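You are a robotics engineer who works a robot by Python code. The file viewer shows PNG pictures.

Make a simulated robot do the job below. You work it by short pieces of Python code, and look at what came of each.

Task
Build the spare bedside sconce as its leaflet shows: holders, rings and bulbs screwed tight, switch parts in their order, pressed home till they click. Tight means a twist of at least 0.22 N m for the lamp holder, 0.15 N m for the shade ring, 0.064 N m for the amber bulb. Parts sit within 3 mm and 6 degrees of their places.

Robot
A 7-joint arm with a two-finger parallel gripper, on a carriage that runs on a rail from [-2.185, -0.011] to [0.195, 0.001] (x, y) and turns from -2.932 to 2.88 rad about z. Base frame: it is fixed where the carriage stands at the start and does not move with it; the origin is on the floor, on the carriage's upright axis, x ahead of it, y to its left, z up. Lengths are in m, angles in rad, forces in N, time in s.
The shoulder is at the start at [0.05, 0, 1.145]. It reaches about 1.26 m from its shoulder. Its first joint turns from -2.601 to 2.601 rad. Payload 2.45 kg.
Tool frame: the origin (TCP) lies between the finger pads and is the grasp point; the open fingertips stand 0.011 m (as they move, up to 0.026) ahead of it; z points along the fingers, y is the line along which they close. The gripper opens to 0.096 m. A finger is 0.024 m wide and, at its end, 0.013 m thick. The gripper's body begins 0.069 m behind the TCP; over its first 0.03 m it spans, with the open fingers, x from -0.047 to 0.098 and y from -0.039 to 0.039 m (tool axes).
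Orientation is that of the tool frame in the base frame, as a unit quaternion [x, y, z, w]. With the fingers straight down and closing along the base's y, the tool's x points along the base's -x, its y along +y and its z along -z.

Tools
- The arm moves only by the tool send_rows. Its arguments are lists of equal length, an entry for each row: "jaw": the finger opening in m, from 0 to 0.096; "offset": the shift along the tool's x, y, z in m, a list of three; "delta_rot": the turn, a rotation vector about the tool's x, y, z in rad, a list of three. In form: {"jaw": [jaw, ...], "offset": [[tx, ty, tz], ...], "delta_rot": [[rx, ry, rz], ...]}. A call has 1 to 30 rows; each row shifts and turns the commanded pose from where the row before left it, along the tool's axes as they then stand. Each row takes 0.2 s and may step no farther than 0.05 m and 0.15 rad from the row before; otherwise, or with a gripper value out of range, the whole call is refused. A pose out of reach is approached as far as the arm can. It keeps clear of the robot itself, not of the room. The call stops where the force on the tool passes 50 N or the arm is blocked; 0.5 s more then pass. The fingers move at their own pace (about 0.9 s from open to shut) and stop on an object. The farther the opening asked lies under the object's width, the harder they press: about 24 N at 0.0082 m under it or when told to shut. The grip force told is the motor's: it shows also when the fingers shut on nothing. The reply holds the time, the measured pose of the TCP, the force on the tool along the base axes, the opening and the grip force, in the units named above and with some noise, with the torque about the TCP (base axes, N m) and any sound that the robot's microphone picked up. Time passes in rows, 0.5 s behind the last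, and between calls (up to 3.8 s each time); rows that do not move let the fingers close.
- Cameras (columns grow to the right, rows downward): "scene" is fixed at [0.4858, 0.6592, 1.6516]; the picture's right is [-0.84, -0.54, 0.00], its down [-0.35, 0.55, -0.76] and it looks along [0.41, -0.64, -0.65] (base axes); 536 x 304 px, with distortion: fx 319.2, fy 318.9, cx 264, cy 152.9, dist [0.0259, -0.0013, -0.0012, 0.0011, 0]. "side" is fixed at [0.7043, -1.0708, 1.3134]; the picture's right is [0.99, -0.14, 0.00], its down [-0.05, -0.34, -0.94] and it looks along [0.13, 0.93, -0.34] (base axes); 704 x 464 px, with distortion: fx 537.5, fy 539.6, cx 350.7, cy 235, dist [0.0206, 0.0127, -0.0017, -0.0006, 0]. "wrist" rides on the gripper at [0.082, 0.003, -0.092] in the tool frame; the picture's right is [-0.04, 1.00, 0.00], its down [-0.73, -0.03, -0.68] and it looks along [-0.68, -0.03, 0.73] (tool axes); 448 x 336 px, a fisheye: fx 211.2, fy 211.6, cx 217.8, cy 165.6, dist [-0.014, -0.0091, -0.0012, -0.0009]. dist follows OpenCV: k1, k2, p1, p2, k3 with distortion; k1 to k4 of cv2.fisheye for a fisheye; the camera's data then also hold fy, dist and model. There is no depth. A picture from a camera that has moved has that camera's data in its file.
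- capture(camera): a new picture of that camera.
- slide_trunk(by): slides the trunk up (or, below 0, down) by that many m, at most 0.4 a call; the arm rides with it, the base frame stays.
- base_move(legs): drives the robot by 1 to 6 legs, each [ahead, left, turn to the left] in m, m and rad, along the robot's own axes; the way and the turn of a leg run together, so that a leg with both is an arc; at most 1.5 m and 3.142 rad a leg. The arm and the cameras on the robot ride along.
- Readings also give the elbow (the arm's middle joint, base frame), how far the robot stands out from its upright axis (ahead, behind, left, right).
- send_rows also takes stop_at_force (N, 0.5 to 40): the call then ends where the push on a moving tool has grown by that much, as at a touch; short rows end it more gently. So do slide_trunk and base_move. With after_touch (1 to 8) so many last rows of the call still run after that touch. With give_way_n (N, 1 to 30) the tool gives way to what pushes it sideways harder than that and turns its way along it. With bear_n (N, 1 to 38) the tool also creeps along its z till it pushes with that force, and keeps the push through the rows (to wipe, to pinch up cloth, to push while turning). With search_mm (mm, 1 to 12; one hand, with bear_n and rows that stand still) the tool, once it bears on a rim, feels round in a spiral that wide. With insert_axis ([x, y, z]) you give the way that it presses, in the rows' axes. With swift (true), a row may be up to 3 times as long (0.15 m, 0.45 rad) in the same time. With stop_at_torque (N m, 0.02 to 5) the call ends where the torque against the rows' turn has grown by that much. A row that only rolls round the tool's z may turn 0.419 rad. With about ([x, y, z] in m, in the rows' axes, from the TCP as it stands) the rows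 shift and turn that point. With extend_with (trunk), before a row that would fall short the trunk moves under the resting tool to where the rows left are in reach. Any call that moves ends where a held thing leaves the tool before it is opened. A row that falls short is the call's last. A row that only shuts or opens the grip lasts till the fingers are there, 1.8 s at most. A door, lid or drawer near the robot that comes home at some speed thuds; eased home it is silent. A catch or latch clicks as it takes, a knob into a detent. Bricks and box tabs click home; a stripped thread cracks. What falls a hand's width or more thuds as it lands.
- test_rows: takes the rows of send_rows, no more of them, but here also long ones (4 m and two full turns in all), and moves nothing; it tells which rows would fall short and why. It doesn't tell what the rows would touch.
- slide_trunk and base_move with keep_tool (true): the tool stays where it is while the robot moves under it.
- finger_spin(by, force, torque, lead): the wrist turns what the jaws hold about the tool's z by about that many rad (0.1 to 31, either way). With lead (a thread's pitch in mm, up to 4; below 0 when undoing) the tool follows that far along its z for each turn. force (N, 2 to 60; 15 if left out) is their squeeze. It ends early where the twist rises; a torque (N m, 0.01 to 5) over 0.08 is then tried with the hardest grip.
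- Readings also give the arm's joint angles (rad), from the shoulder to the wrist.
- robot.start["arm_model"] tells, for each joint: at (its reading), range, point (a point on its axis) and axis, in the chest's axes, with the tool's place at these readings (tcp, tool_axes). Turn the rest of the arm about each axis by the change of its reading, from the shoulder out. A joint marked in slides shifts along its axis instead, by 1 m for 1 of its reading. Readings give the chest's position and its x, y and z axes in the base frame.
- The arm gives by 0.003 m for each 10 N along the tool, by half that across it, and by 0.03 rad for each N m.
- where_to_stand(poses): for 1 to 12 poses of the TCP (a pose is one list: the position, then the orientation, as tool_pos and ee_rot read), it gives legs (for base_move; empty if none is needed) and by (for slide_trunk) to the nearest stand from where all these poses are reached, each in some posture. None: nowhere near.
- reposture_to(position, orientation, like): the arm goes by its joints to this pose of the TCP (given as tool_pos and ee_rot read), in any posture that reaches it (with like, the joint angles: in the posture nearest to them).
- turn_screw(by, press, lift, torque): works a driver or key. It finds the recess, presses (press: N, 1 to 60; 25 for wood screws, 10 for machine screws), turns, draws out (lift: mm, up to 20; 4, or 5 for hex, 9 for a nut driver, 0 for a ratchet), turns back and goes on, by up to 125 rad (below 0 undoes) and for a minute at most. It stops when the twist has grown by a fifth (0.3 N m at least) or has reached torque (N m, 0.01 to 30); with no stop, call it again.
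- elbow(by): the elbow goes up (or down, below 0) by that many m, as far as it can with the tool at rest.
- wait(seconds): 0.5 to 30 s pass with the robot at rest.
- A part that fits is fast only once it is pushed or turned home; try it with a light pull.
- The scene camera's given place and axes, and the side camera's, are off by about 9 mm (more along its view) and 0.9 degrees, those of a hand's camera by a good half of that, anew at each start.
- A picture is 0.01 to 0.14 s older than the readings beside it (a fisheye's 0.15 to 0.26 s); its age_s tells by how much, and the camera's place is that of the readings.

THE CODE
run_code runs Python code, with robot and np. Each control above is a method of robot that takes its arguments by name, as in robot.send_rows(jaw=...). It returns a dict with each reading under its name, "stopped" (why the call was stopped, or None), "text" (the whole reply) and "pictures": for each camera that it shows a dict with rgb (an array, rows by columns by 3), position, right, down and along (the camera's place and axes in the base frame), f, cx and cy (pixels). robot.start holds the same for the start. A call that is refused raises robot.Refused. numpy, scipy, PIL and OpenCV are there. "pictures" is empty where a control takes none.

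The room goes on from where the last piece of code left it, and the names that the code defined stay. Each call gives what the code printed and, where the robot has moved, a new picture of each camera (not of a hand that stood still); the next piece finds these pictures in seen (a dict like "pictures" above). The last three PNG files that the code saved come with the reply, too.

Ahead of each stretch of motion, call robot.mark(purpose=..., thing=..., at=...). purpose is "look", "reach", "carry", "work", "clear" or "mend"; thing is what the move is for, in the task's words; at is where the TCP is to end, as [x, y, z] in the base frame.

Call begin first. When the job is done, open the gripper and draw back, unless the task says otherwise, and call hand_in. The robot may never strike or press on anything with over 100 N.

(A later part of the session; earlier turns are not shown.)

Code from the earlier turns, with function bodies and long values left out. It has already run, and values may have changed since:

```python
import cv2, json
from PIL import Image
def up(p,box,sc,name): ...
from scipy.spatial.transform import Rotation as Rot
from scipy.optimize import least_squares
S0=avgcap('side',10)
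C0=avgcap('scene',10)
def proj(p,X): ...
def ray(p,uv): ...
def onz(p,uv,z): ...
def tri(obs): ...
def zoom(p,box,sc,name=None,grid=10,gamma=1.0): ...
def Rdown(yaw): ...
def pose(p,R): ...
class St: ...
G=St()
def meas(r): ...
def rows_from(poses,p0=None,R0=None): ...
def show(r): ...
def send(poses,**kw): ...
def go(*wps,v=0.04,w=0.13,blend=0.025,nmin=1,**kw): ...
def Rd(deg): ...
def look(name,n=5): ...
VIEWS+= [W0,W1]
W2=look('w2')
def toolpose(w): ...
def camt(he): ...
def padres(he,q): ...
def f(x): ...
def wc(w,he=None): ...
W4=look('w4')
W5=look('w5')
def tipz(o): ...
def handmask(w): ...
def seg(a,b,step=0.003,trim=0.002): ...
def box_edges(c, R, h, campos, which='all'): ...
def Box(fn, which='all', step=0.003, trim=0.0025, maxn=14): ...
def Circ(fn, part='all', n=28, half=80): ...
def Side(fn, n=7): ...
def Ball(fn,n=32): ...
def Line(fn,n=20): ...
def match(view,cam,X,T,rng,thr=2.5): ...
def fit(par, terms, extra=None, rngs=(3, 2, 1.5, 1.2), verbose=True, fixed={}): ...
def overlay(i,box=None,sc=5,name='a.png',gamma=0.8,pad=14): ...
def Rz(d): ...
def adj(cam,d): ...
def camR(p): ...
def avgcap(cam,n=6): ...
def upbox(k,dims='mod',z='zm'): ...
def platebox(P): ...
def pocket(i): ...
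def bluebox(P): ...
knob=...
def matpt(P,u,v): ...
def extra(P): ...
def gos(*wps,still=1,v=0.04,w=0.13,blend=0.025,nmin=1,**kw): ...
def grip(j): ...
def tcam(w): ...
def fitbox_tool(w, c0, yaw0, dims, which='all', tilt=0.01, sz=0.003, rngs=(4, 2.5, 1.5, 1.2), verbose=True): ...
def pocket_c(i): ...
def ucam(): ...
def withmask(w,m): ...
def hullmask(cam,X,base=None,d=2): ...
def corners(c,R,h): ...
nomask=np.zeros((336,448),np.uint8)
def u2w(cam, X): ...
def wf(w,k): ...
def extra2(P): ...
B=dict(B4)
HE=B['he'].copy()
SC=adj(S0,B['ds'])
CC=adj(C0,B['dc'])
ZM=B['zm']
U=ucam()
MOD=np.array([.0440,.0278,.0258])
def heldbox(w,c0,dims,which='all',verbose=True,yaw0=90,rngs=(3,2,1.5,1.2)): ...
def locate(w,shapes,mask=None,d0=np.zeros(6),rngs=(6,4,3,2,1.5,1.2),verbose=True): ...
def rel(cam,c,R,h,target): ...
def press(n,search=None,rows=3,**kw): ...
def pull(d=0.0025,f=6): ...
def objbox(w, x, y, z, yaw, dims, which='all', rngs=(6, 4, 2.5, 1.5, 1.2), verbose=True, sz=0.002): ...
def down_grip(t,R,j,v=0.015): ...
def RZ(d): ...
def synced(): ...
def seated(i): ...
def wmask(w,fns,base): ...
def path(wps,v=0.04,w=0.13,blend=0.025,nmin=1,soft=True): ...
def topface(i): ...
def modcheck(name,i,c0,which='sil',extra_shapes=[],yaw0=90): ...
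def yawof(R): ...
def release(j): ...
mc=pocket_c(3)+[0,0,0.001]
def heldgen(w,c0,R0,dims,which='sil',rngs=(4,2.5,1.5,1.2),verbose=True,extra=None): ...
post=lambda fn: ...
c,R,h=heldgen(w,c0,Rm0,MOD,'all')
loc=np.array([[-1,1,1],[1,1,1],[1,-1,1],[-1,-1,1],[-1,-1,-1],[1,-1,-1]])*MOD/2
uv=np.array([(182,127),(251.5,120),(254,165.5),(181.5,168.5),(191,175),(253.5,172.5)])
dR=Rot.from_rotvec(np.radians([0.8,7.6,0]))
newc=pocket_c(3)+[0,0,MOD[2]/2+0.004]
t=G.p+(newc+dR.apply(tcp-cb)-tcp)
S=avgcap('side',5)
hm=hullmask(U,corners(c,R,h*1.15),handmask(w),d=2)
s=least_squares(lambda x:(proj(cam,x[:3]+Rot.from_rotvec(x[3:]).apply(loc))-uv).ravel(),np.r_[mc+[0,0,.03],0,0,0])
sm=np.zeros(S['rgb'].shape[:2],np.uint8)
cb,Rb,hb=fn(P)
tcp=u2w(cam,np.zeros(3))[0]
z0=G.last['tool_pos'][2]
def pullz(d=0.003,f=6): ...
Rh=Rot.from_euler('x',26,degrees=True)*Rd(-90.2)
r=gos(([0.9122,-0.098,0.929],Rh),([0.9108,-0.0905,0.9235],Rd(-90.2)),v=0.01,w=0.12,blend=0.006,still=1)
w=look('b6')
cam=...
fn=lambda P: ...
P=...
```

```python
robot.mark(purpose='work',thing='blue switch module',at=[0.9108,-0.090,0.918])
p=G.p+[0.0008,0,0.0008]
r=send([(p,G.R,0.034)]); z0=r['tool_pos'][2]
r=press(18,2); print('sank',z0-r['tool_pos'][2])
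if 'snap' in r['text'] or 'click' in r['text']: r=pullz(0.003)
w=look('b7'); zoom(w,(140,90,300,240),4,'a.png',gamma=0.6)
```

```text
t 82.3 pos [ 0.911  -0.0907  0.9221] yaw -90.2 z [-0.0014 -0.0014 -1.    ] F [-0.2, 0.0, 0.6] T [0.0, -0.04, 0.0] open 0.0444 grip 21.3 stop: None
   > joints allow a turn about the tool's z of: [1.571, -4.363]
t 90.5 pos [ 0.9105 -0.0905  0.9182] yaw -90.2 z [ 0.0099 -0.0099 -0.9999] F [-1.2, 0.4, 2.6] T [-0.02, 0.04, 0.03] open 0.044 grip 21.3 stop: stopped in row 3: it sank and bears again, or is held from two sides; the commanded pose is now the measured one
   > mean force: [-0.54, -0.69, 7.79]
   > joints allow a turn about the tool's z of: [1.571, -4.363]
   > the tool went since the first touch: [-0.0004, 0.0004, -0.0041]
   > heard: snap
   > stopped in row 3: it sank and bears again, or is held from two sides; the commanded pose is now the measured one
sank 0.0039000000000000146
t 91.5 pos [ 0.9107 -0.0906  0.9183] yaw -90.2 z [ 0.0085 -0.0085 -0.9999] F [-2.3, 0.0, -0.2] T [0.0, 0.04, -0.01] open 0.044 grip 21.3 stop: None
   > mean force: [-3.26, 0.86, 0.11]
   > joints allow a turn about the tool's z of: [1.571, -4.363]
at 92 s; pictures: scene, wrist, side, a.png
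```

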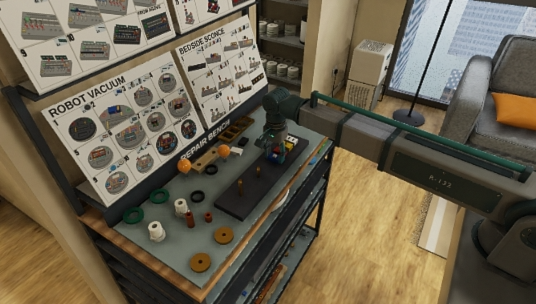

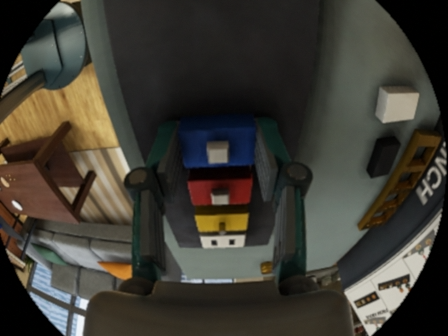

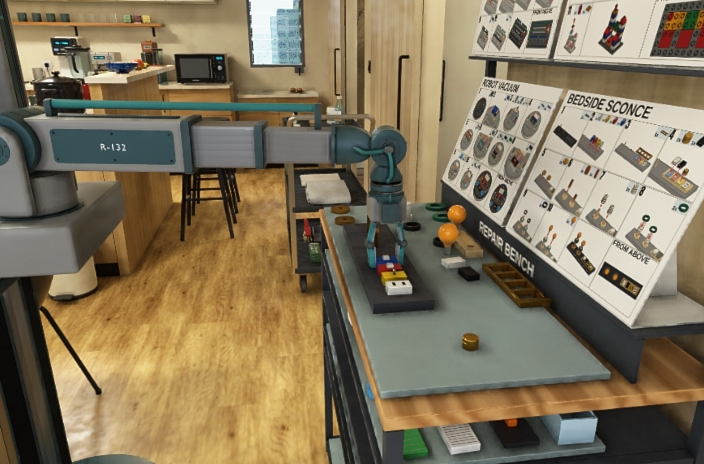

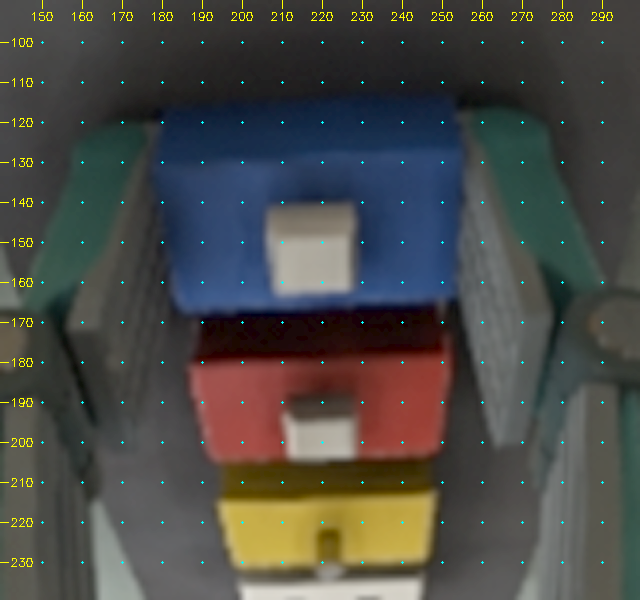

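```python
r=pullz(0.0015)
V={v['name']:v for v in VIEWS}
print(onz(SC,[(519,307),(549.5,305.5),(482,269)],ZM)); print(onz(SC,[(519.3,301),(550,299),(482,264),(508,262)],ZM+0.011))
print('board',onz(SC,[(631,383),(580,330)],B['zb']), 'top',[onz(SC,(634,334),z) for z in (0.92,0.93,0.94)])
print('blk',onz(SC,[(457.7,267.5),(469,266.3),(478.7,274.5),(466.5,276)],ZM+0.01)); print('wht',onz(SC,[(441,258.5),(459,256),(465,260.5),(446,263.5)],ZM+0.01))
zoom(V['b3'],(330,100,448,310),5,'a.png',gamma=0.6); zoom(V['r1'],(70,120,290,290),5,'b.png',gamma=0.7)
```

```text
t 92.5 pos [ 0.9107 -0.0906  0.9185] yaw -90.2 z [ 0.0056 -0.0085 -0.9999] F [-2.4, -1.9, -0.3] T [0.0, 0.11, 0.01] open 0.044 grip 21.7 stop: None
   > mean force: [-2.88, -0.79, -1.05]
   > joints allow a turn about the tool's z of: [1.571, -4.363]
[[ 1.1198 -0.2675  0.8696]
 [ 1.1767 -0.2697  0.8696]
 [ 1.1174 -0.0932  0.8696]]
[[ 1.1201 -0.2657  0.8806]
 [ 1.1782 -0.2659  0.8806]
 [ 1.1168 -0.0923  0.8806]
 [ 1.1751 -0.0898  0.8806]]
board [[ 1.1883 -0.489   0.8568]
 [ 1.1975 -0.3386  0.8568]] top [array([ 1.1995, -0.4623,  0.92  ]), array([ 1.1869, -0.478 ,  0.93  ]), array([ 1.1743, -0.4937,  0.94  ])]
blk [[ 1.0613 -0.1007  0.8796]
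 [ 1.0866 -0.098   0.8796]
 [ 1.0913 -0.141   0.8796]
 [ 1.0647 -0.1446  0.8796]]
wht [[ 1.0417 -0.0481  0.8796]
 [ 1.0848 -0.0398  0.8796]
 [ 1.089  -0.0664  0.8796]
 [ 1.0439 -0.0766  0.8796]]
at 93 s; pictures: scene, wrist, side, a.png, b.png
```

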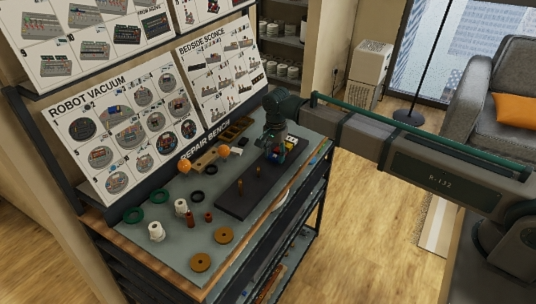

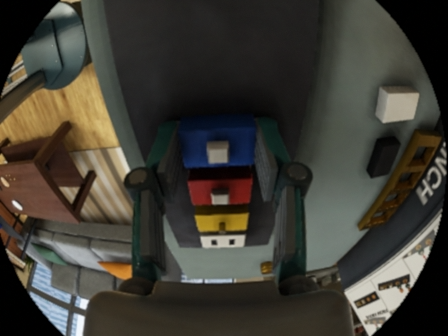

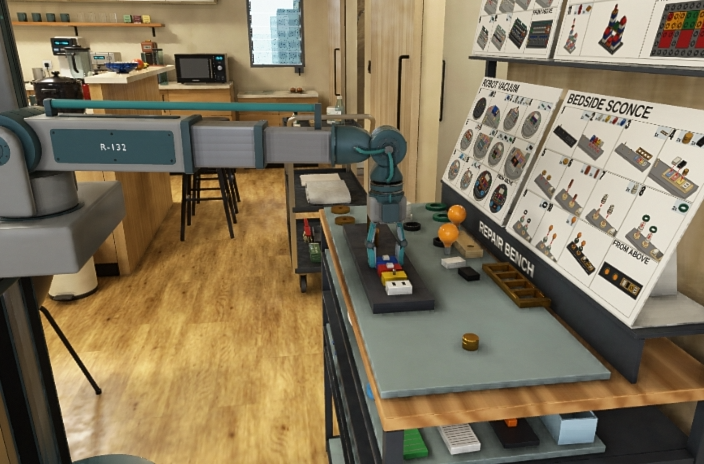

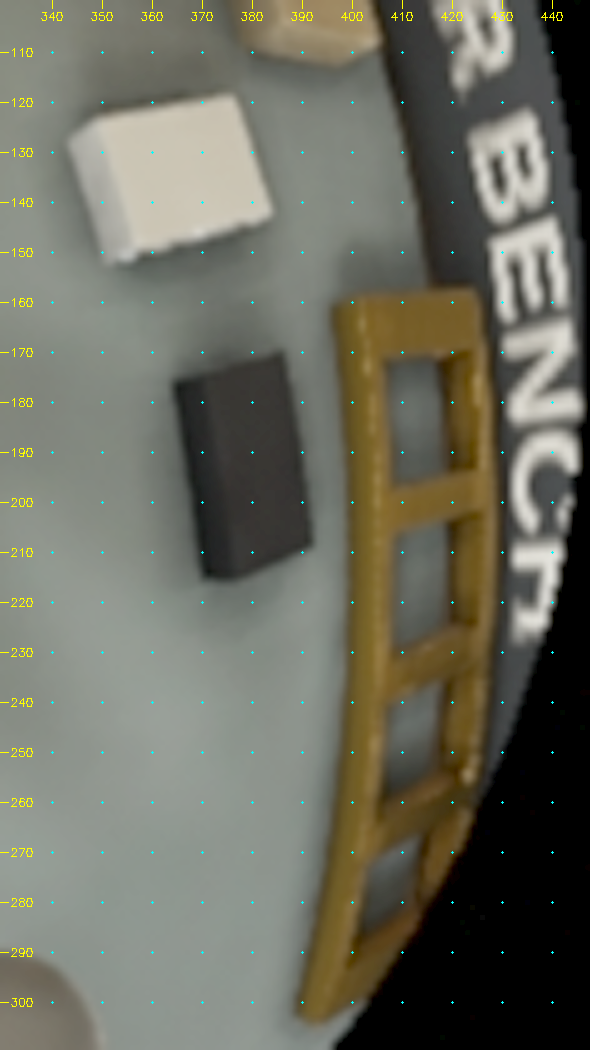

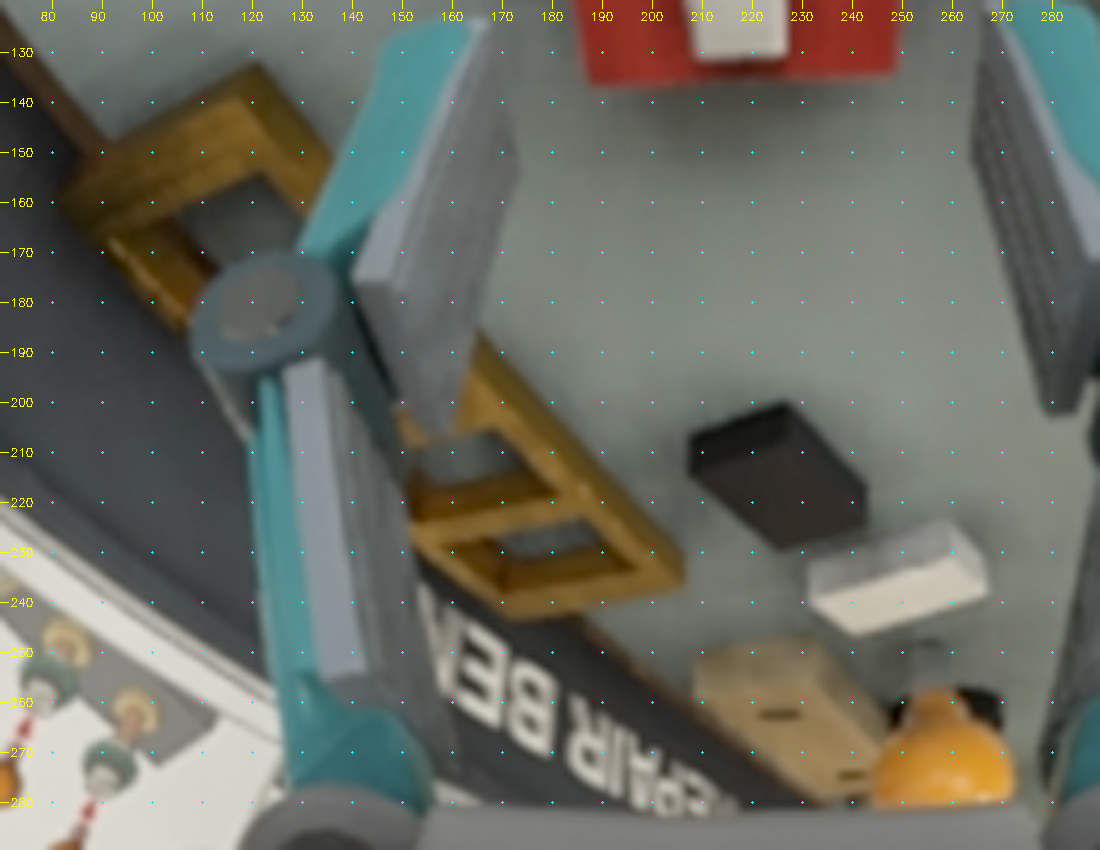

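```python
c5=adj(wc(W5),B['d5']); c2=adj(wc(W2),B['d2']); c4=adj(wc(W4),B['d4'])
print('leaflet bottom',tri([(SC,(631,328.5)),(c5,(53.5,233)),(c2,(77,230)),(c4,(68,261))]))
print('leaflet top',tri([(SC,(567.5,89)),(CC,(175.5,48))])); print('leaflet bottom far',tri([(SC,(505,229)),(CC,(207,128.5))]))
print('foot',tri([(SC,(631,383)),(c5,(67.5,177)),(c2,(86,192)),(c4,(75,218.5))]))
r1=V['r1']; cr1=locate(r1,[Box(platebox,step=0.006,trim=0.004,maxn=24),Box(pocket(3),'rect'),topface(0),topface(1),Box(upbox('red'),'sil')])
cb3=V['b3']['cam']
def frbox(P): return (np.array([P['fr'][0],P['fr'][1],ZM+P['frd'][2]/2]),Rz(P['fr'][2]),P['frd']/2)
def frwin(i): return lambda P:(np.array([P['fr'][0],P['fr'][1],ZM+P['frd'][2]-.001])+Rz(P['fr'][2])@[0,(i-1.5)*.0403,0],Rz(P['fr'][2]),np.array([P['frw'][0]/2,P['frw'][1]/2,.001]))
def capbox(k): return lambda P:(np.array([P[k][0],P[k][1],ZM+P['cap'][2]/2]),Rz(P[k][2]),P['cap']/2)
sh=[Box(frbox,'sil',step=.006)]+[Box(frwin(i),'rect',step=.008) for i in range(4)]+[Box(capbox('cb'),'sil'),Box(capbox('cw'),'sil')]
F=fit(dict(fr=([1.1475,-.1785,.8],[.003,.003,1]),frd=([.058,.175,.012],.002),frw=([.045,.029],.001),cap=([.044,.027,.011],.002),cb=([1.076,-.121,95],[.003,.003,4]),cw=([1.065,-.058,11],[.003,.003,4]),db=(np.zeros(6),[.001]*3+[.004]*3)),
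 [(S0,lambda P:SC,sh),(C0,lambda P:CC,sh),(r1,lambda P:cr1,sh),(V['b3'],lambda P:adj(cb3,P['db']),sh),(W5,lambda P:c5,sh)],rngs=(3,2,1.5,1.2))
a=overlay(2,(70,120,290,270),3,None); b=overlay(0,(430,225,580,315),5,None); Image.fromarray(np.hstack([a,b])).save('a.png')
```

```text
leaflet bottom (array([ 1.1821, -0.476 ,  0.9384]), [array([-0.1, -0.3]), array([-1.1, -0.5]), array([ 0.5, -0.2]), array([0.2, 0.2])])
leaflet top (array([ 1.2778, -0.0524,  1.2269]), [array([-0.2,  0.4]), array([-0.1, -0.3])])
leaflet bottom far (array([ 1.1809, -0.0486,  0.9406]), [array([ 0.4, -0.4]), array([0.2, 0.3])])
foot (array([ 1.1879, -0.4897,  0.8586]), [array([ 0.2, -0.8]), array([-0.2, -0.1]), array([-0.2, -0.2]), array([ 0.4, -0.4])])
d [-0.001   0.0016  0.0026 -0.0012 -0.0061 -0.0015] +- [0.0004 0.0002 0.0003 0.0012 0.0023 0.0011]
med|e| [(0.31, 267)]
fr [ 1.1469 -0.1804  0.5089] +- [0.0002 0.0002 0.1423]
frd [0.0576 0.1804 0.0117] +- [0.0004 0.0004 0.0002]
frw [0.0453 0.0297] +- [0.0004 0.0003]
cap [0.044  0.0264 0.0121] +- [0.0003 0.0003 0.0002]
cb [ 1.0762 -0.124  97.9684] +- [0.0001 0.0003 0.4611]
cw [ 1.0643 -0.0607  8.5421] +- [0.0002 0.0003 0.8479]
db [ 0.0011 -0.0001 -0.0002  0.0003 -0.0026 -0.0015] +- [0.0005 0.0007 0.0007 0.0025 0.0025 0.0022]
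med|e| [(0.16, 212), (0.22, 197), (0.26, 159), (0.2, 150), (0.27, 81)]
at 93 s; pictures: a.png
```

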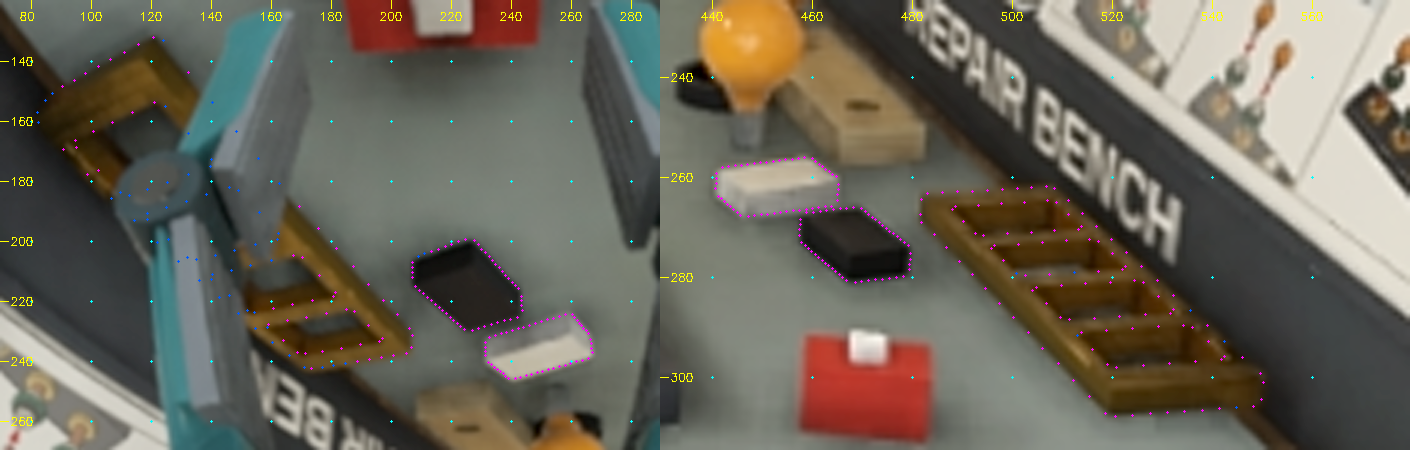

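```python
B.update({k:F[k] for k in ('fr','frd','frw','cap','cb','cw')})
robot.mark(purpose='clear',thing='blue switch module',at=list(G.p+[0,0,0.035]))
r=release(0.058); print(G.p); G.p=meas(r)[0]
rail=np.array([F['fr'][0]-0.0257,F['fr'][1]-0.0202,0])
robot.mark(purpose='reach',thing='switch frame',at=list(rail+[0,0,0.90]))
r=gos((G.p+[0,0,0.04],Rd(-90)),(rail+[-0.015,0.005,0.96],Rd(-89.5),0.016),(rail+[0,-0.002,0.925],),still=1)
w=look('f1')
def frfit(w,fr0,extra=[],z0=None,mask=None,rngs=(5,3,2,1.5,1.2)):
    cam=wc(w); v=w if mask is None else withmask(w,mask)
    fb=lambda P:(P['c'],Rz(P['yaw']),B['frd']/2)
    fw=lambda i:(lambda P:(P['c']+[0,0,B['frd'][2]/2-.001]+Rz(P['yaw'])@[0,(i-1.5)*.0403,0],Rz(P['yaw']),np.array([B['frw'][0]/2,B['frw'][1]/2,.001])))
    P=fit(dict(c=([fr0[0],fr0[1],ZM+B['frd'][2]/2],[.003,.003,.002]),yaw=(fr0[2],1.5)),[(v,lambda P:cam,[Box(fb,'sil',step=.005,maxn=30)]+[Box(fw(i),'rect',step=.004) for i in range(4)])],rngs=rngs)
    p,R=toolpose(w); print('frame - tcp',np.round((P['c']-p)*1e3,1),'yaw rel',P['yaw']-(yawof(R)+90)); return P['c']-p,P['yaw']-(yawof(R)+90)
d,dy=frfit(w,F['fr']); overlay(0,(120,10,350,240),4,gamma=0.7); print(G.p)
```

```text
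t 93.1 pos [ 0.9127 -0.0893  0.9205] yaw -90.2 z [ 0.0056 -0.0085 -0.9999] F [0.5, 0.4, 0.8] T [0.06, -0.01, 0.01] open 0.0581 grip 0.0 stop: None
   > mean force: [-1.35, -0.28, -3.09]
   > joints allow a turn about the tool's z of: [1.571, -4.363]
[ 0.9105 -0.0905  0.9227]
t 95.9 pos [ 1.1198 -0.2041  0.9259] yaw -89.8 z [-0.0014  0.0014 -1.    ] F [0.0, -0.4, 0.3] T [0.0, 0.02, -0.04] open 0.016 grip 0.1 stop: None
   > joints allow a turn about the tool's z of: [1.571, -4.189]
c [ 1.1453 -0.1814  0.876 ] +- [0.0001 0.0002 0.0002]
yaw 0.692 +- 0.0751
med|e| [(0.22, 101)]
frame - tcp [ 25.8  24.5 -50.2] yaw rel 0.5407969450520116
[ 1.1212 -0.2026  0.925 ]
at 96 s; pictures: scene, wrist, side, a.png
```

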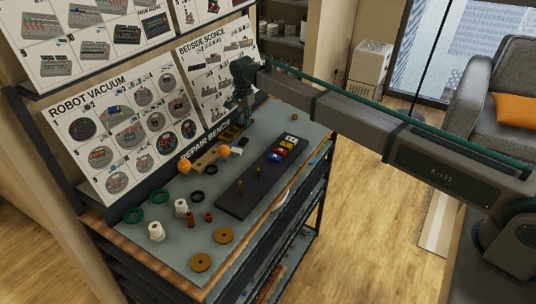

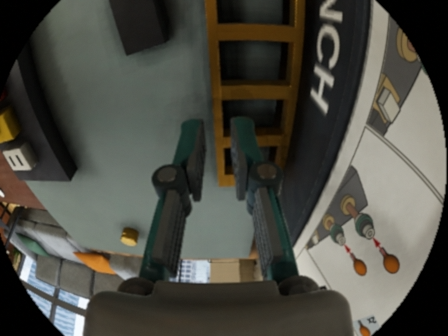

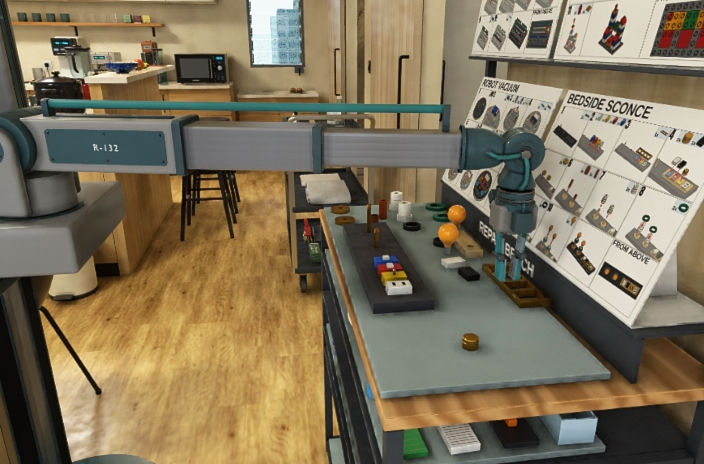

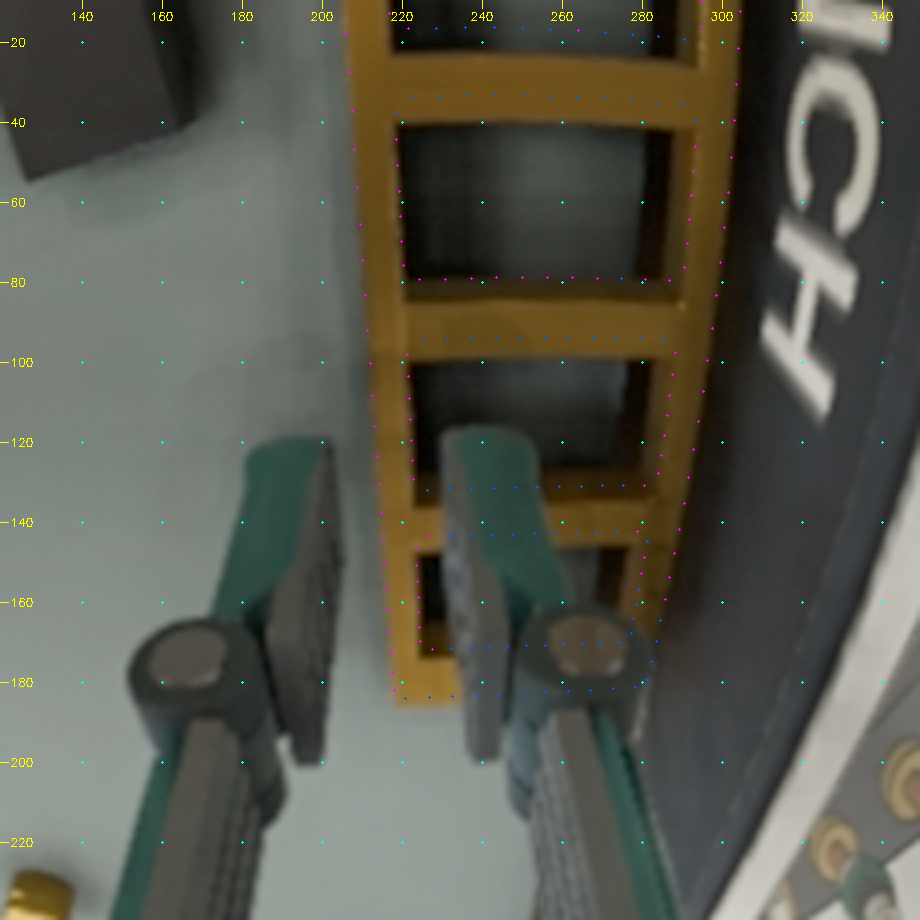

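```python
d,dy=frfit(w,[1.1453,-0.1855,0.7],rngs=(2.5,2,1.5,1.2)); overlay(0,(170,10,320,200),3,gamma=0.7)
# fingertip depth at this opening, from the tip corners
c_=camt(HE)
for uv_,sy in (((202.5,119),-1),((229.5,117),1)):
    dd=ray(c_,uv_)[0]; t_=(0.0116-c_['position'][0])/dd[0]; print(c_['position']+t_*dd)
for uv_ in ((166.5,173.5),(266,170)):
    dd=ray(c_,uv_)[0]; t_=(0.015-c_['position'][0])/dd[0]; print('knuckle',c_['position']+t_*dd)
for uv_ in ((151.5,179),(282,174)):
    dd=ray(c_,uv_)[0]; t_=(0.013-c_['position'][0])/dd[0]; print('knuckle out',c_['position']+t_*dd)
```

```text
c [ 1.1454 -0.1855  0.8755] +- [0.0001 0.0001 0.0002]
yaw 0.6773 +- 0.0719
med|e| [(0.26, 146)]
frame - tcp [ 25.9  20.4 -50.7] yaw rel 0.5261718485527498
[ 0.0116 -0.0083  0.026 ]
[0.0116 0.0078 0.0272]
knuckle [ 0.015  -0.0205 -0.0224]
knuckle [ 0.015   0.0206 -0.0221]
knuckle out [ 0.013  -0.0275 -0.0234]
knuckle out [ 0.013   0.0276 -0.0228]
at 96 s; pictures: a.png
```

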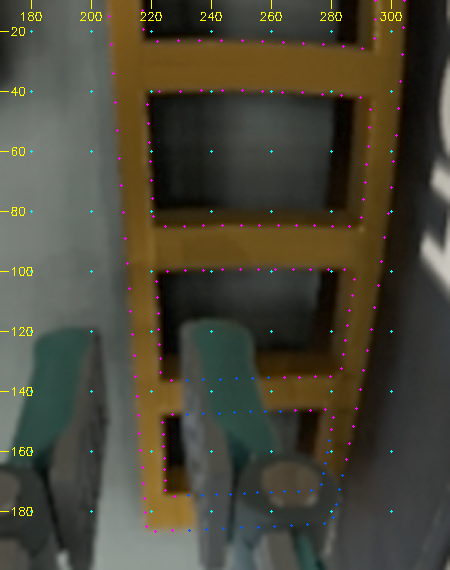

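```python
r=down_grip(G.p+[0,0,-0.026],RZ(0.4)*G.R,0.0,v=0.012)
print(G.p)
assert 0.002<r['opening']<0.009
p0=G.p.copy()
robot.mark(purpose='carry',thing='switch frame',at=list(p0+[-0.032,-0.064,0]))
r=gos((p0+[-0.002,-0.002,0.006],),(p0+[-0.012,-0.05,0.006],),(p0+[-0.032,-0.064,0.004],),(p0+[-0.032,-0.064,0.0003],),v=0.02,blend=0.012,still=1)
w=look('f2'); d,dy=frfit(w,[*(toolpose(w)[0]+[0.0257,0.0203,0])[:2],0.7],rngs=(3,2,1.5,1.2)); overlay(0,(170,10,340,230),3,gamma=0.7)
```

```text
t 98.0 pos [ 1.1189 -0.2043  0.8987] yaw -89.2 z [-0.0029  0.0056 -1.    ] F [0.0, -0.4, -0.1] T [0.02, -0.01, -0.01] open 0.0062 grip 24.1 stop: None
   > joints allow a turn about the tool's z of: [1.571, -4.189]
[ 1.1212 -0.2026  0.899 ]
t 100.2 pos [ 1.0879 -0.2679  0.8992] yaw -89.2 z [-0.0028  0.0028 -1.    ] F [0.3, -0.8, -1.2] T [0.02, 0.01, -0.04] open 0.0062 grip 23.2 stop: None
   > joints allow a turn about the tool's z of: [1.745, -4.189]
c [ 1.1137 -0.2488  0.8772] +- [0.0001 0.0001 0.0001]
yaw 0.7723 +- 0.0606
med|e| [(0.21, 120)]
frame - tcp [ 25.9  19.8 -22.2] yaw rel 0.13202853774716994
at 100 s; pictures: scene, wrist, side, a.png
```

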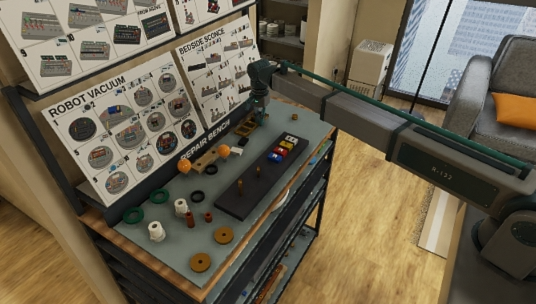

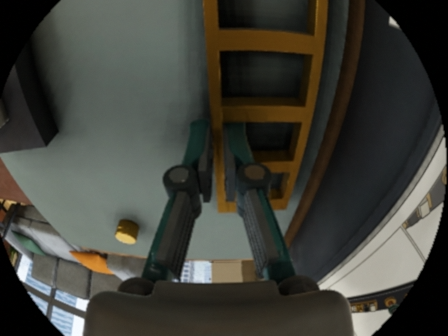

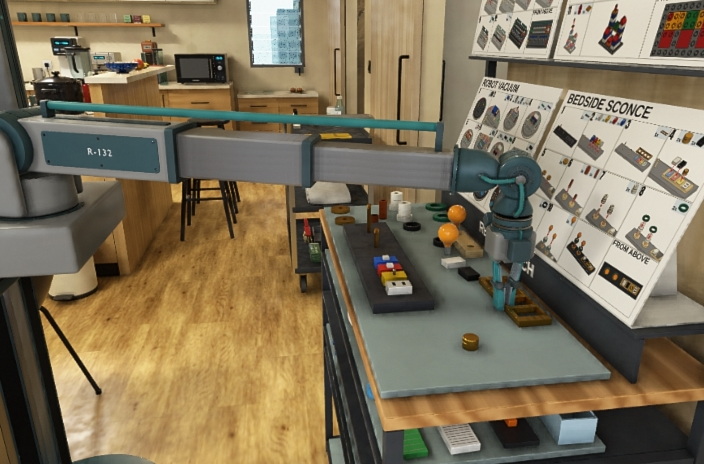

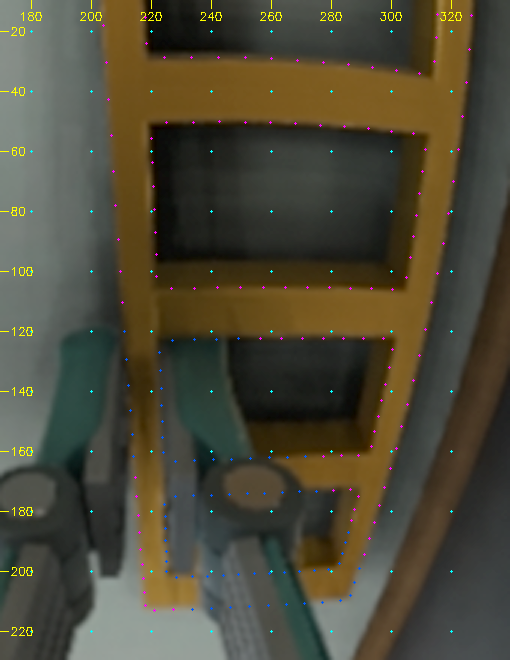

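```python
robot.mark(purpose='reach',thing='switch frame',at=list(G.p+[0.0259,0.020,-0.002]))
r=release(0.016); p0=G.p.copy(); pc=p0+[0.0259,0.0205,0]
ps=path([(p0+[0,0,0.018],G.R,0.016),(pc+[0,0,0.02],G.R,0.070),(pc+[0,0,0.010],G.R,0.070)],v=0.012,blend=0.005)
r=send(ps+[ps[-1]])
w=look('f3'); d,dy=frfit(w,[*(toolpose(w)[0])[:2],0.7],rngs=(3,2,1.5,1.2)); overlay(0,(140,10,310,230),3,gamma=0.7)
```

```text
t 101.0 pos [ 1.0878 -0.268   0.8992] yaw -89.2 z [-0.0029  0.0056 -1.    ] F [-1.1, 0.4, 0.8] T [-0.01, -0.02, 0.0] open 0.0161 grip 0.1 stop: None
   > mean force: [0.17, 0.02, -0.34]
   > joints allow a turn about the tool's z of: [1.745, -4.189]
t 103.3 pos [ 1.1139 -0.2475  0.9104] yaw -89.2 z [-0.0014  0.0042 -1.    ] F [0.2, -0.6, 0.6] T [0.03, 0.02, 0.0] open 0.0696 grip 0.0 stop: None
   > joints allow a turn about the tool's z of: [1.571, -4.189]
c [ 1.1122 -0.2504  0.8759] +- [0.0001 0.0001 0.0001]
yaw 0.8902 +- 0.0557
med|e| [(0.2, 188)]
frame - tcp [ -0.3  -1.5 -34. ] yaw rel 0.1995599306079332
at 103 s; pictures: scene, wrist, side, a.png
```

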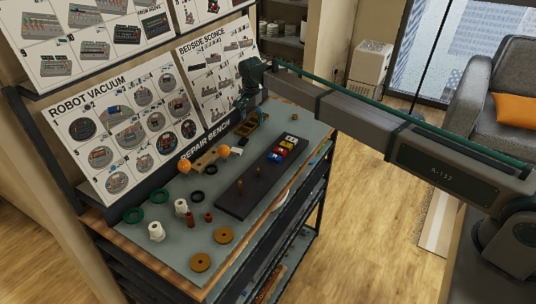

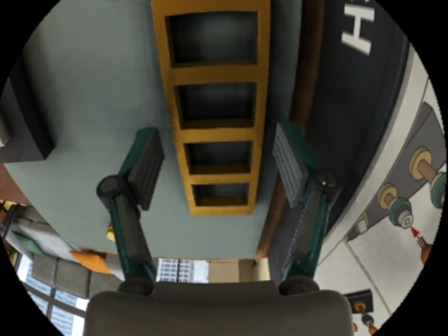

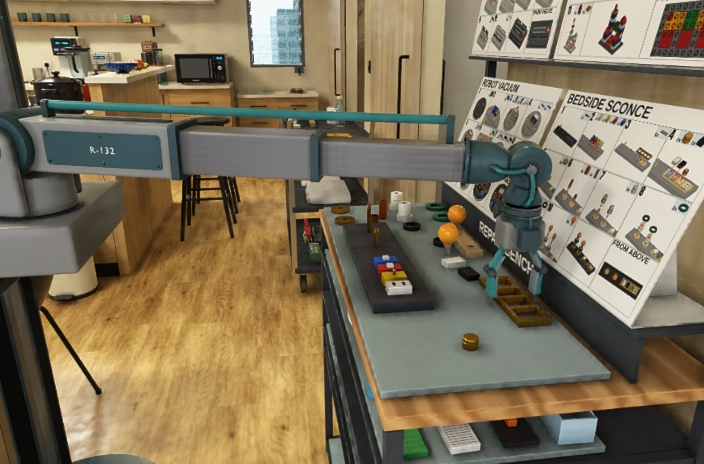

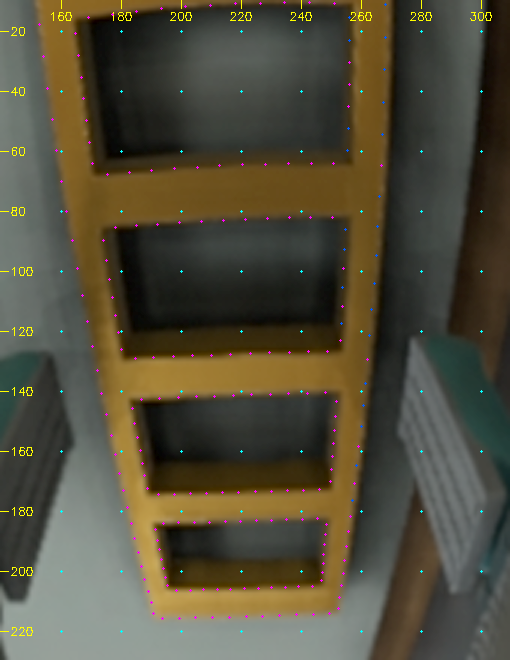

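```python
r=down_grip(G.p+[0,-0.0005,-0.0133],RZ(0.2)*G.R,0.047,v=0.01)
assert 0.054<r['opening']<0.061
fc=(pocket_c(1)+pocket_c(2))/2
t=np.array([fc[0]+0.001,fc[1]+0.0005,0.9365])
robot.mark(purpose='carry',thing='switch frame',at=[fc[0],fc[1],0.916])
r=gos((G.p+[-0.01,0,0.065],),(t+[0,0,0.028],Rd(-90.0)),(t,),v=0.035,blend=0.025,still=1)
w=look('f4')
def heldframe(w,c0,verbose=True,rngs=(4,2.5,1.5,1.2)):
    U=ucam(); RR=lambda P:Rz(P['yaw'])@Rot.from_rotvec([P['t'][0],P['t'][1],0]).as_matrix()
    fb=lambda P:(P['c'],RR(P),B['frd']/2)
    fw=lambda i:(lambda P:(P['c']+RR(P)@[0,(i-1.5)*.0403,B['frd'][2]/2-.001],RR(P),np.array([B['frw'][0]/2,B['frw'][1]/2,.001])))
    P=fit(dict(c=(c0,.002),yaw=(90.,.7),t=([0,0],[.015,.005])),[(w,lambda P:U,[Box(fb,'sil',step=.005,maxn=30)]+[Box(fw(i),'rect',step=.004) for i in range(4)])],rngs=rngs,verbose=verbose); return fb(P)
c,R,h=heldframe(w,[0.001,0,-0.0205]); overlay(0,(130,10,310,260),4,gamma=0.7)
```

```text
t 105.0 pos [ 1.1162 -0.2484  0.896 ] yaw -88.9 z [-0.      0.0028 -1.    ] F [0.2, 0.4, 0.9] T [-0.02, -0.05, -0.01] open 0.0578 grip 24.0 stop: None
   > joints allow a turn about the tool's z of: [1.745, -4.189]
t 108.3 pos [ 0.9108 -0.151   0.9364] yaw -89.8 z [-0.0028  0.0085 -1.    ] F [1.1, 0.2, -1.8] T [0.01, 0.0, -0.02] open 0.0578 grip 24.2 stop: None
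   > joints allow a turn about the tool's z of: [1.571, -4.363]
c [ 0.0001  0.0001 -0.0185] +- [0.0001 0.     0.0001]
yaw 89.6194 +- 0.0466
t [0.0077 0.0001] +- [0.0013 0.0036]
med|e| [(0.2, 188)]
at 108 s; pictures: scene, wrist, side, a.png
```

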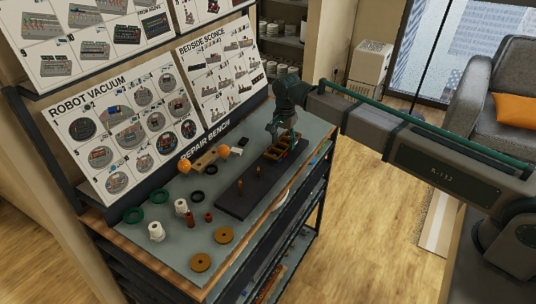

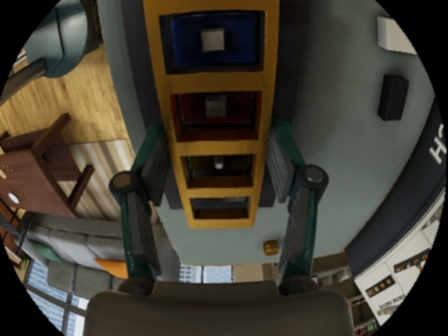

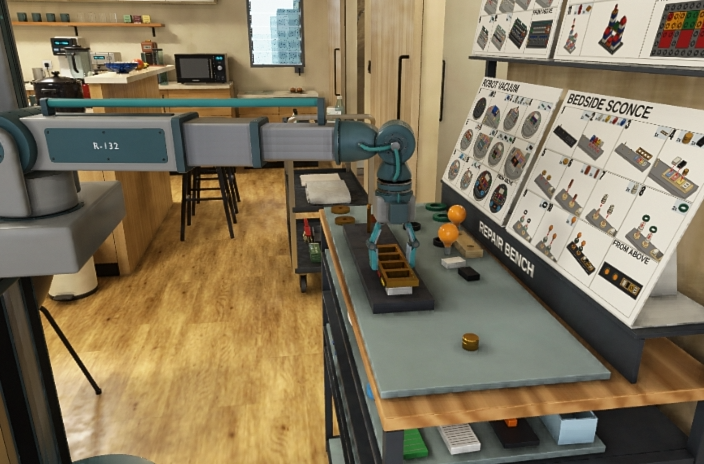

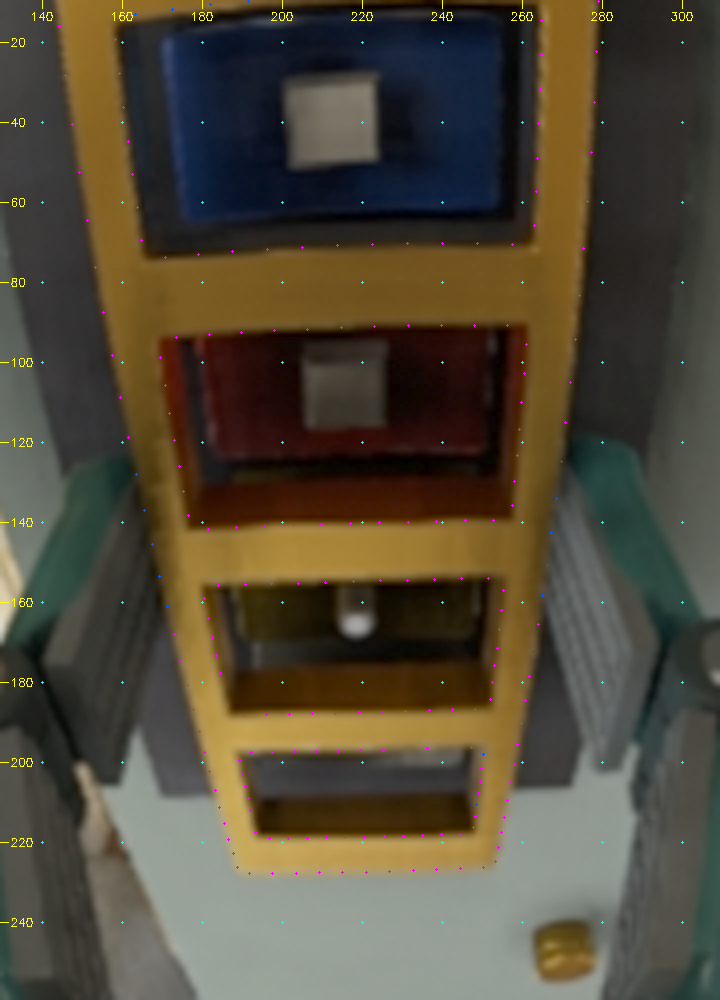

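```python
def framemask(w,c,R,h):
    U=ucam(); m=hullmask(U,corners(c,R,h),None,d=1)
    for i in range(4):
        ms=[]
        for zz in (h[2],-h[2]):
            t=np.linspace(-1,1,8); pts=[[a*.0226,b*.0148] for a in t for b in (-1,1)]+[[b*.0226,a*.0148] for a in t for b in (-1,1)]
            X=np.array([c+R@[x,y+(i-1.5)*.0403,zz] for x,y in pts]); q=np.zeros((336,448),np.uint8); cv2.fillConvexPoly(q,cv2.convexHull(np.round(proj(U,X)).astype(np.int32)),1); ms.append(q)
        m[cv2.erode(ms[0]&ms[1],np.ones((5,5),np.uint8))>0]=0
    return m|handmask(w)
def postface(i,z=0.9125): return Box(lambda P:(pocket(i)(P)[0]*[1,1,0]+[0,0,z-.001],Rz(P['pl'][2]),np.array([.006,.006,.001])),'rect',trim=.001)
cam=locate(w,[Box(platebox,step=0.006,trim=0.004,maxn=40),topface(3),topface(2),topface(1),Box(capbox('cb'),'sil')]+knob,framemask(w,c,R,h),rngs=(4,3,2,1.5,1.2))
overlay(0,(110,0,420,260),3,gamma=0.6); e,yw,upv=rel(cam,c,R,h,np.array([fc[0],fc[1],0.9045]))
```

```text
d [-0.0029 -0.0034 -0.0023  0.0099 -0.0206  0.0063] +- [0.0004 0.0002 0.0004 0.0012 0.0022 0.0013]
med|e| [(0.27, 105)]
bottom-target mm [-1.6 -4.4  5.6] yaw 0.06 up [-0.021  -0.0262  0.9994] tcp [ 0.9081 -0.1535  0.9344]
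at 108 s; pictures: a.png
```

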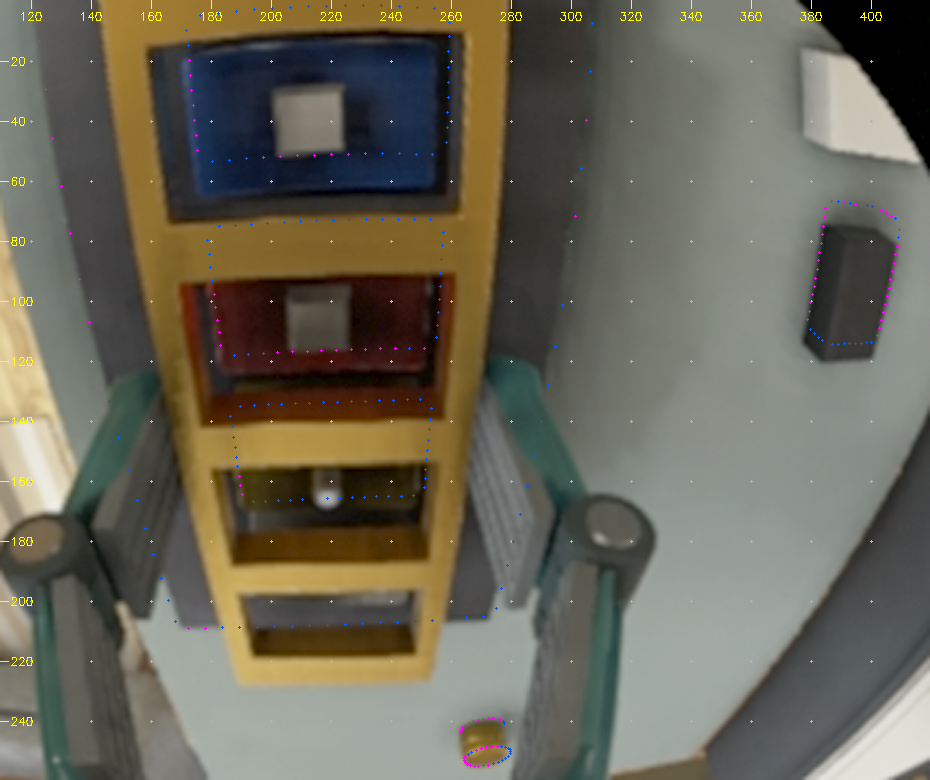

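```python
def pnp_d(w,X,uv):
    s=least_squares(lambda d:np.r_[((proj(adj(wc(w),d),X)-uv)/0.7).ravel(),d/np.array([.004]*3+[.006]*3)],np.zeros(6)); print('pnp',s.x,np.round(s.fun[:-6]*.7,1)); return s.x
def tc(i,sx,sy): return pocket_c(i)*[1,1,0]+[sx*MOD[0]/2,sy*MOD[1]/2,0.9045]
pb=platebox(B)
X=np.array([tc(3,-1,1),tc(3,1,1),tc(3,1,-1),tc(3,-1,-1),tc(2,-1,-1),tc(2,1,-1),pb[0]+pb[1]@(pb[2]*[-1,-1,1]),pb[0]+pb[1]@(pb[2]*[1,-1,1])])
d0=pnp_d(w,X,np.array([(170,17.5),(254.5,13),(254,62),(175.5,65),(182.5,124),(251,122.5),(170,209),(273.5,205.5)]))
cam=locate(w,[Box(platebox,step=0.006,trim=0.004,maxn=40),topface(3),topface(2),topface(1),Box(capbox('cb'),'sil')]+knob,framemask(w,c,R,h),d0=d0,rngs=(2.5,2,1.5,1.2))
overlay(0,(110,0,420,260),3,gamma=0.6); e,yw,upv=rel(cam,c,R,h,np.array([fc[0],fc[1],0.9045]))
```

```text
pnp [ 0.0015  0.0043  0.0002  0.0007 -0.0001 -0.0009] [-0.3  0.1  0.1  0.5  0.1 -0.9 -0.4 -0.4  0.8  0.7  0.3 -0.3  0.4 -0.3 -1.1  0.5]
d [ 0.0015  0.004  -0.0009 -0.0001  0.0012  0.0052] +- [0.0002 0.0002 0.0002 0.0011 0.0011 0.0009]
med|e| [(0.21, 171)]
bottom-target mm [0.4 1.9 7.8] yaw 0.01 up [ 0.0008 -0.0161  0.9999] tcp [ 0.9105 -0.1469  0.9366]
at 108 s; pictures: a.png
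```

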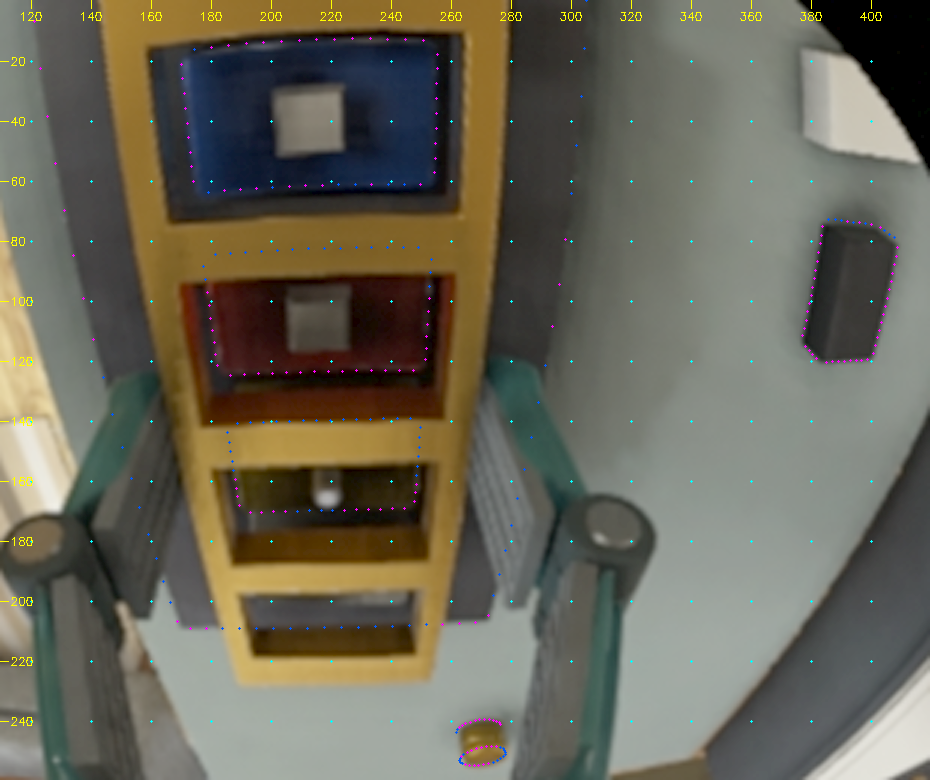

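```python
robot.mark(purpose='work',thing='switch frame',at=[fc[0],fc[1],0.914])
r=gos((G.p+[-0.0003,-0.0016,-0.0055],Rot.from_rotvec([-0.010,0,np.radians(-0.2)])*G.R),v=0.005,still=0)
z0=r['tool_pos'][2]
r=press(20,3); print('sank',z0-r['tool_pos'][2])
if 'snap' in r['text'] or 'click' in r['text']: r=pullz(0.0035)
w=look('f5'); S=avgcap('side',5); a=zoom(w,(130,10,310,260),3,None,grid=0,gamma=0.6); b=zoom(S,(362,235,437,310),10,None,grid=0,gamma=0.7); Image.fromarray(np.hstack([a,b])).save('a.png')
```

```text
t 109.3 pos [ 0.9103 -0.1507  0.9304] yaw -90.3 z [-0.0014 -0.0014 -1.    ] F [-0.1, -1.0, -0.8] T [-0.04, 0.01, 0.0] open 0.0578 grip 24.2 stop: None
   > joints allow a turn about the tool's z of: [1.571, -4.363]
t 115.5 pos [ 0.9115 -0.1508  0.9147] yaw -90.0 z [ 0.  0. -1.] F [-2.9, 1.5, 3.6] T [-0.09, 0.16, -0.05] open 0.0578 grip 24.1 stop: stopped in row 3: it sank and bears again, or is held from two sides; the commanded pose is now the measured one
   > mean force: [0.32, 0.14, 6.4]
   > joints allow a turn about the tool's z of: [1.571, -4.363]
   > the tool went since the first touch: [0.0009, -0.0006, -0.0145]
   > stopped in row 3: it sank and bears again, or is held from two sides; the commanded pose is now the measured one
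sank 0.015700000000000047
at 115 s; pictures: scene, wrist, side, a.png
```

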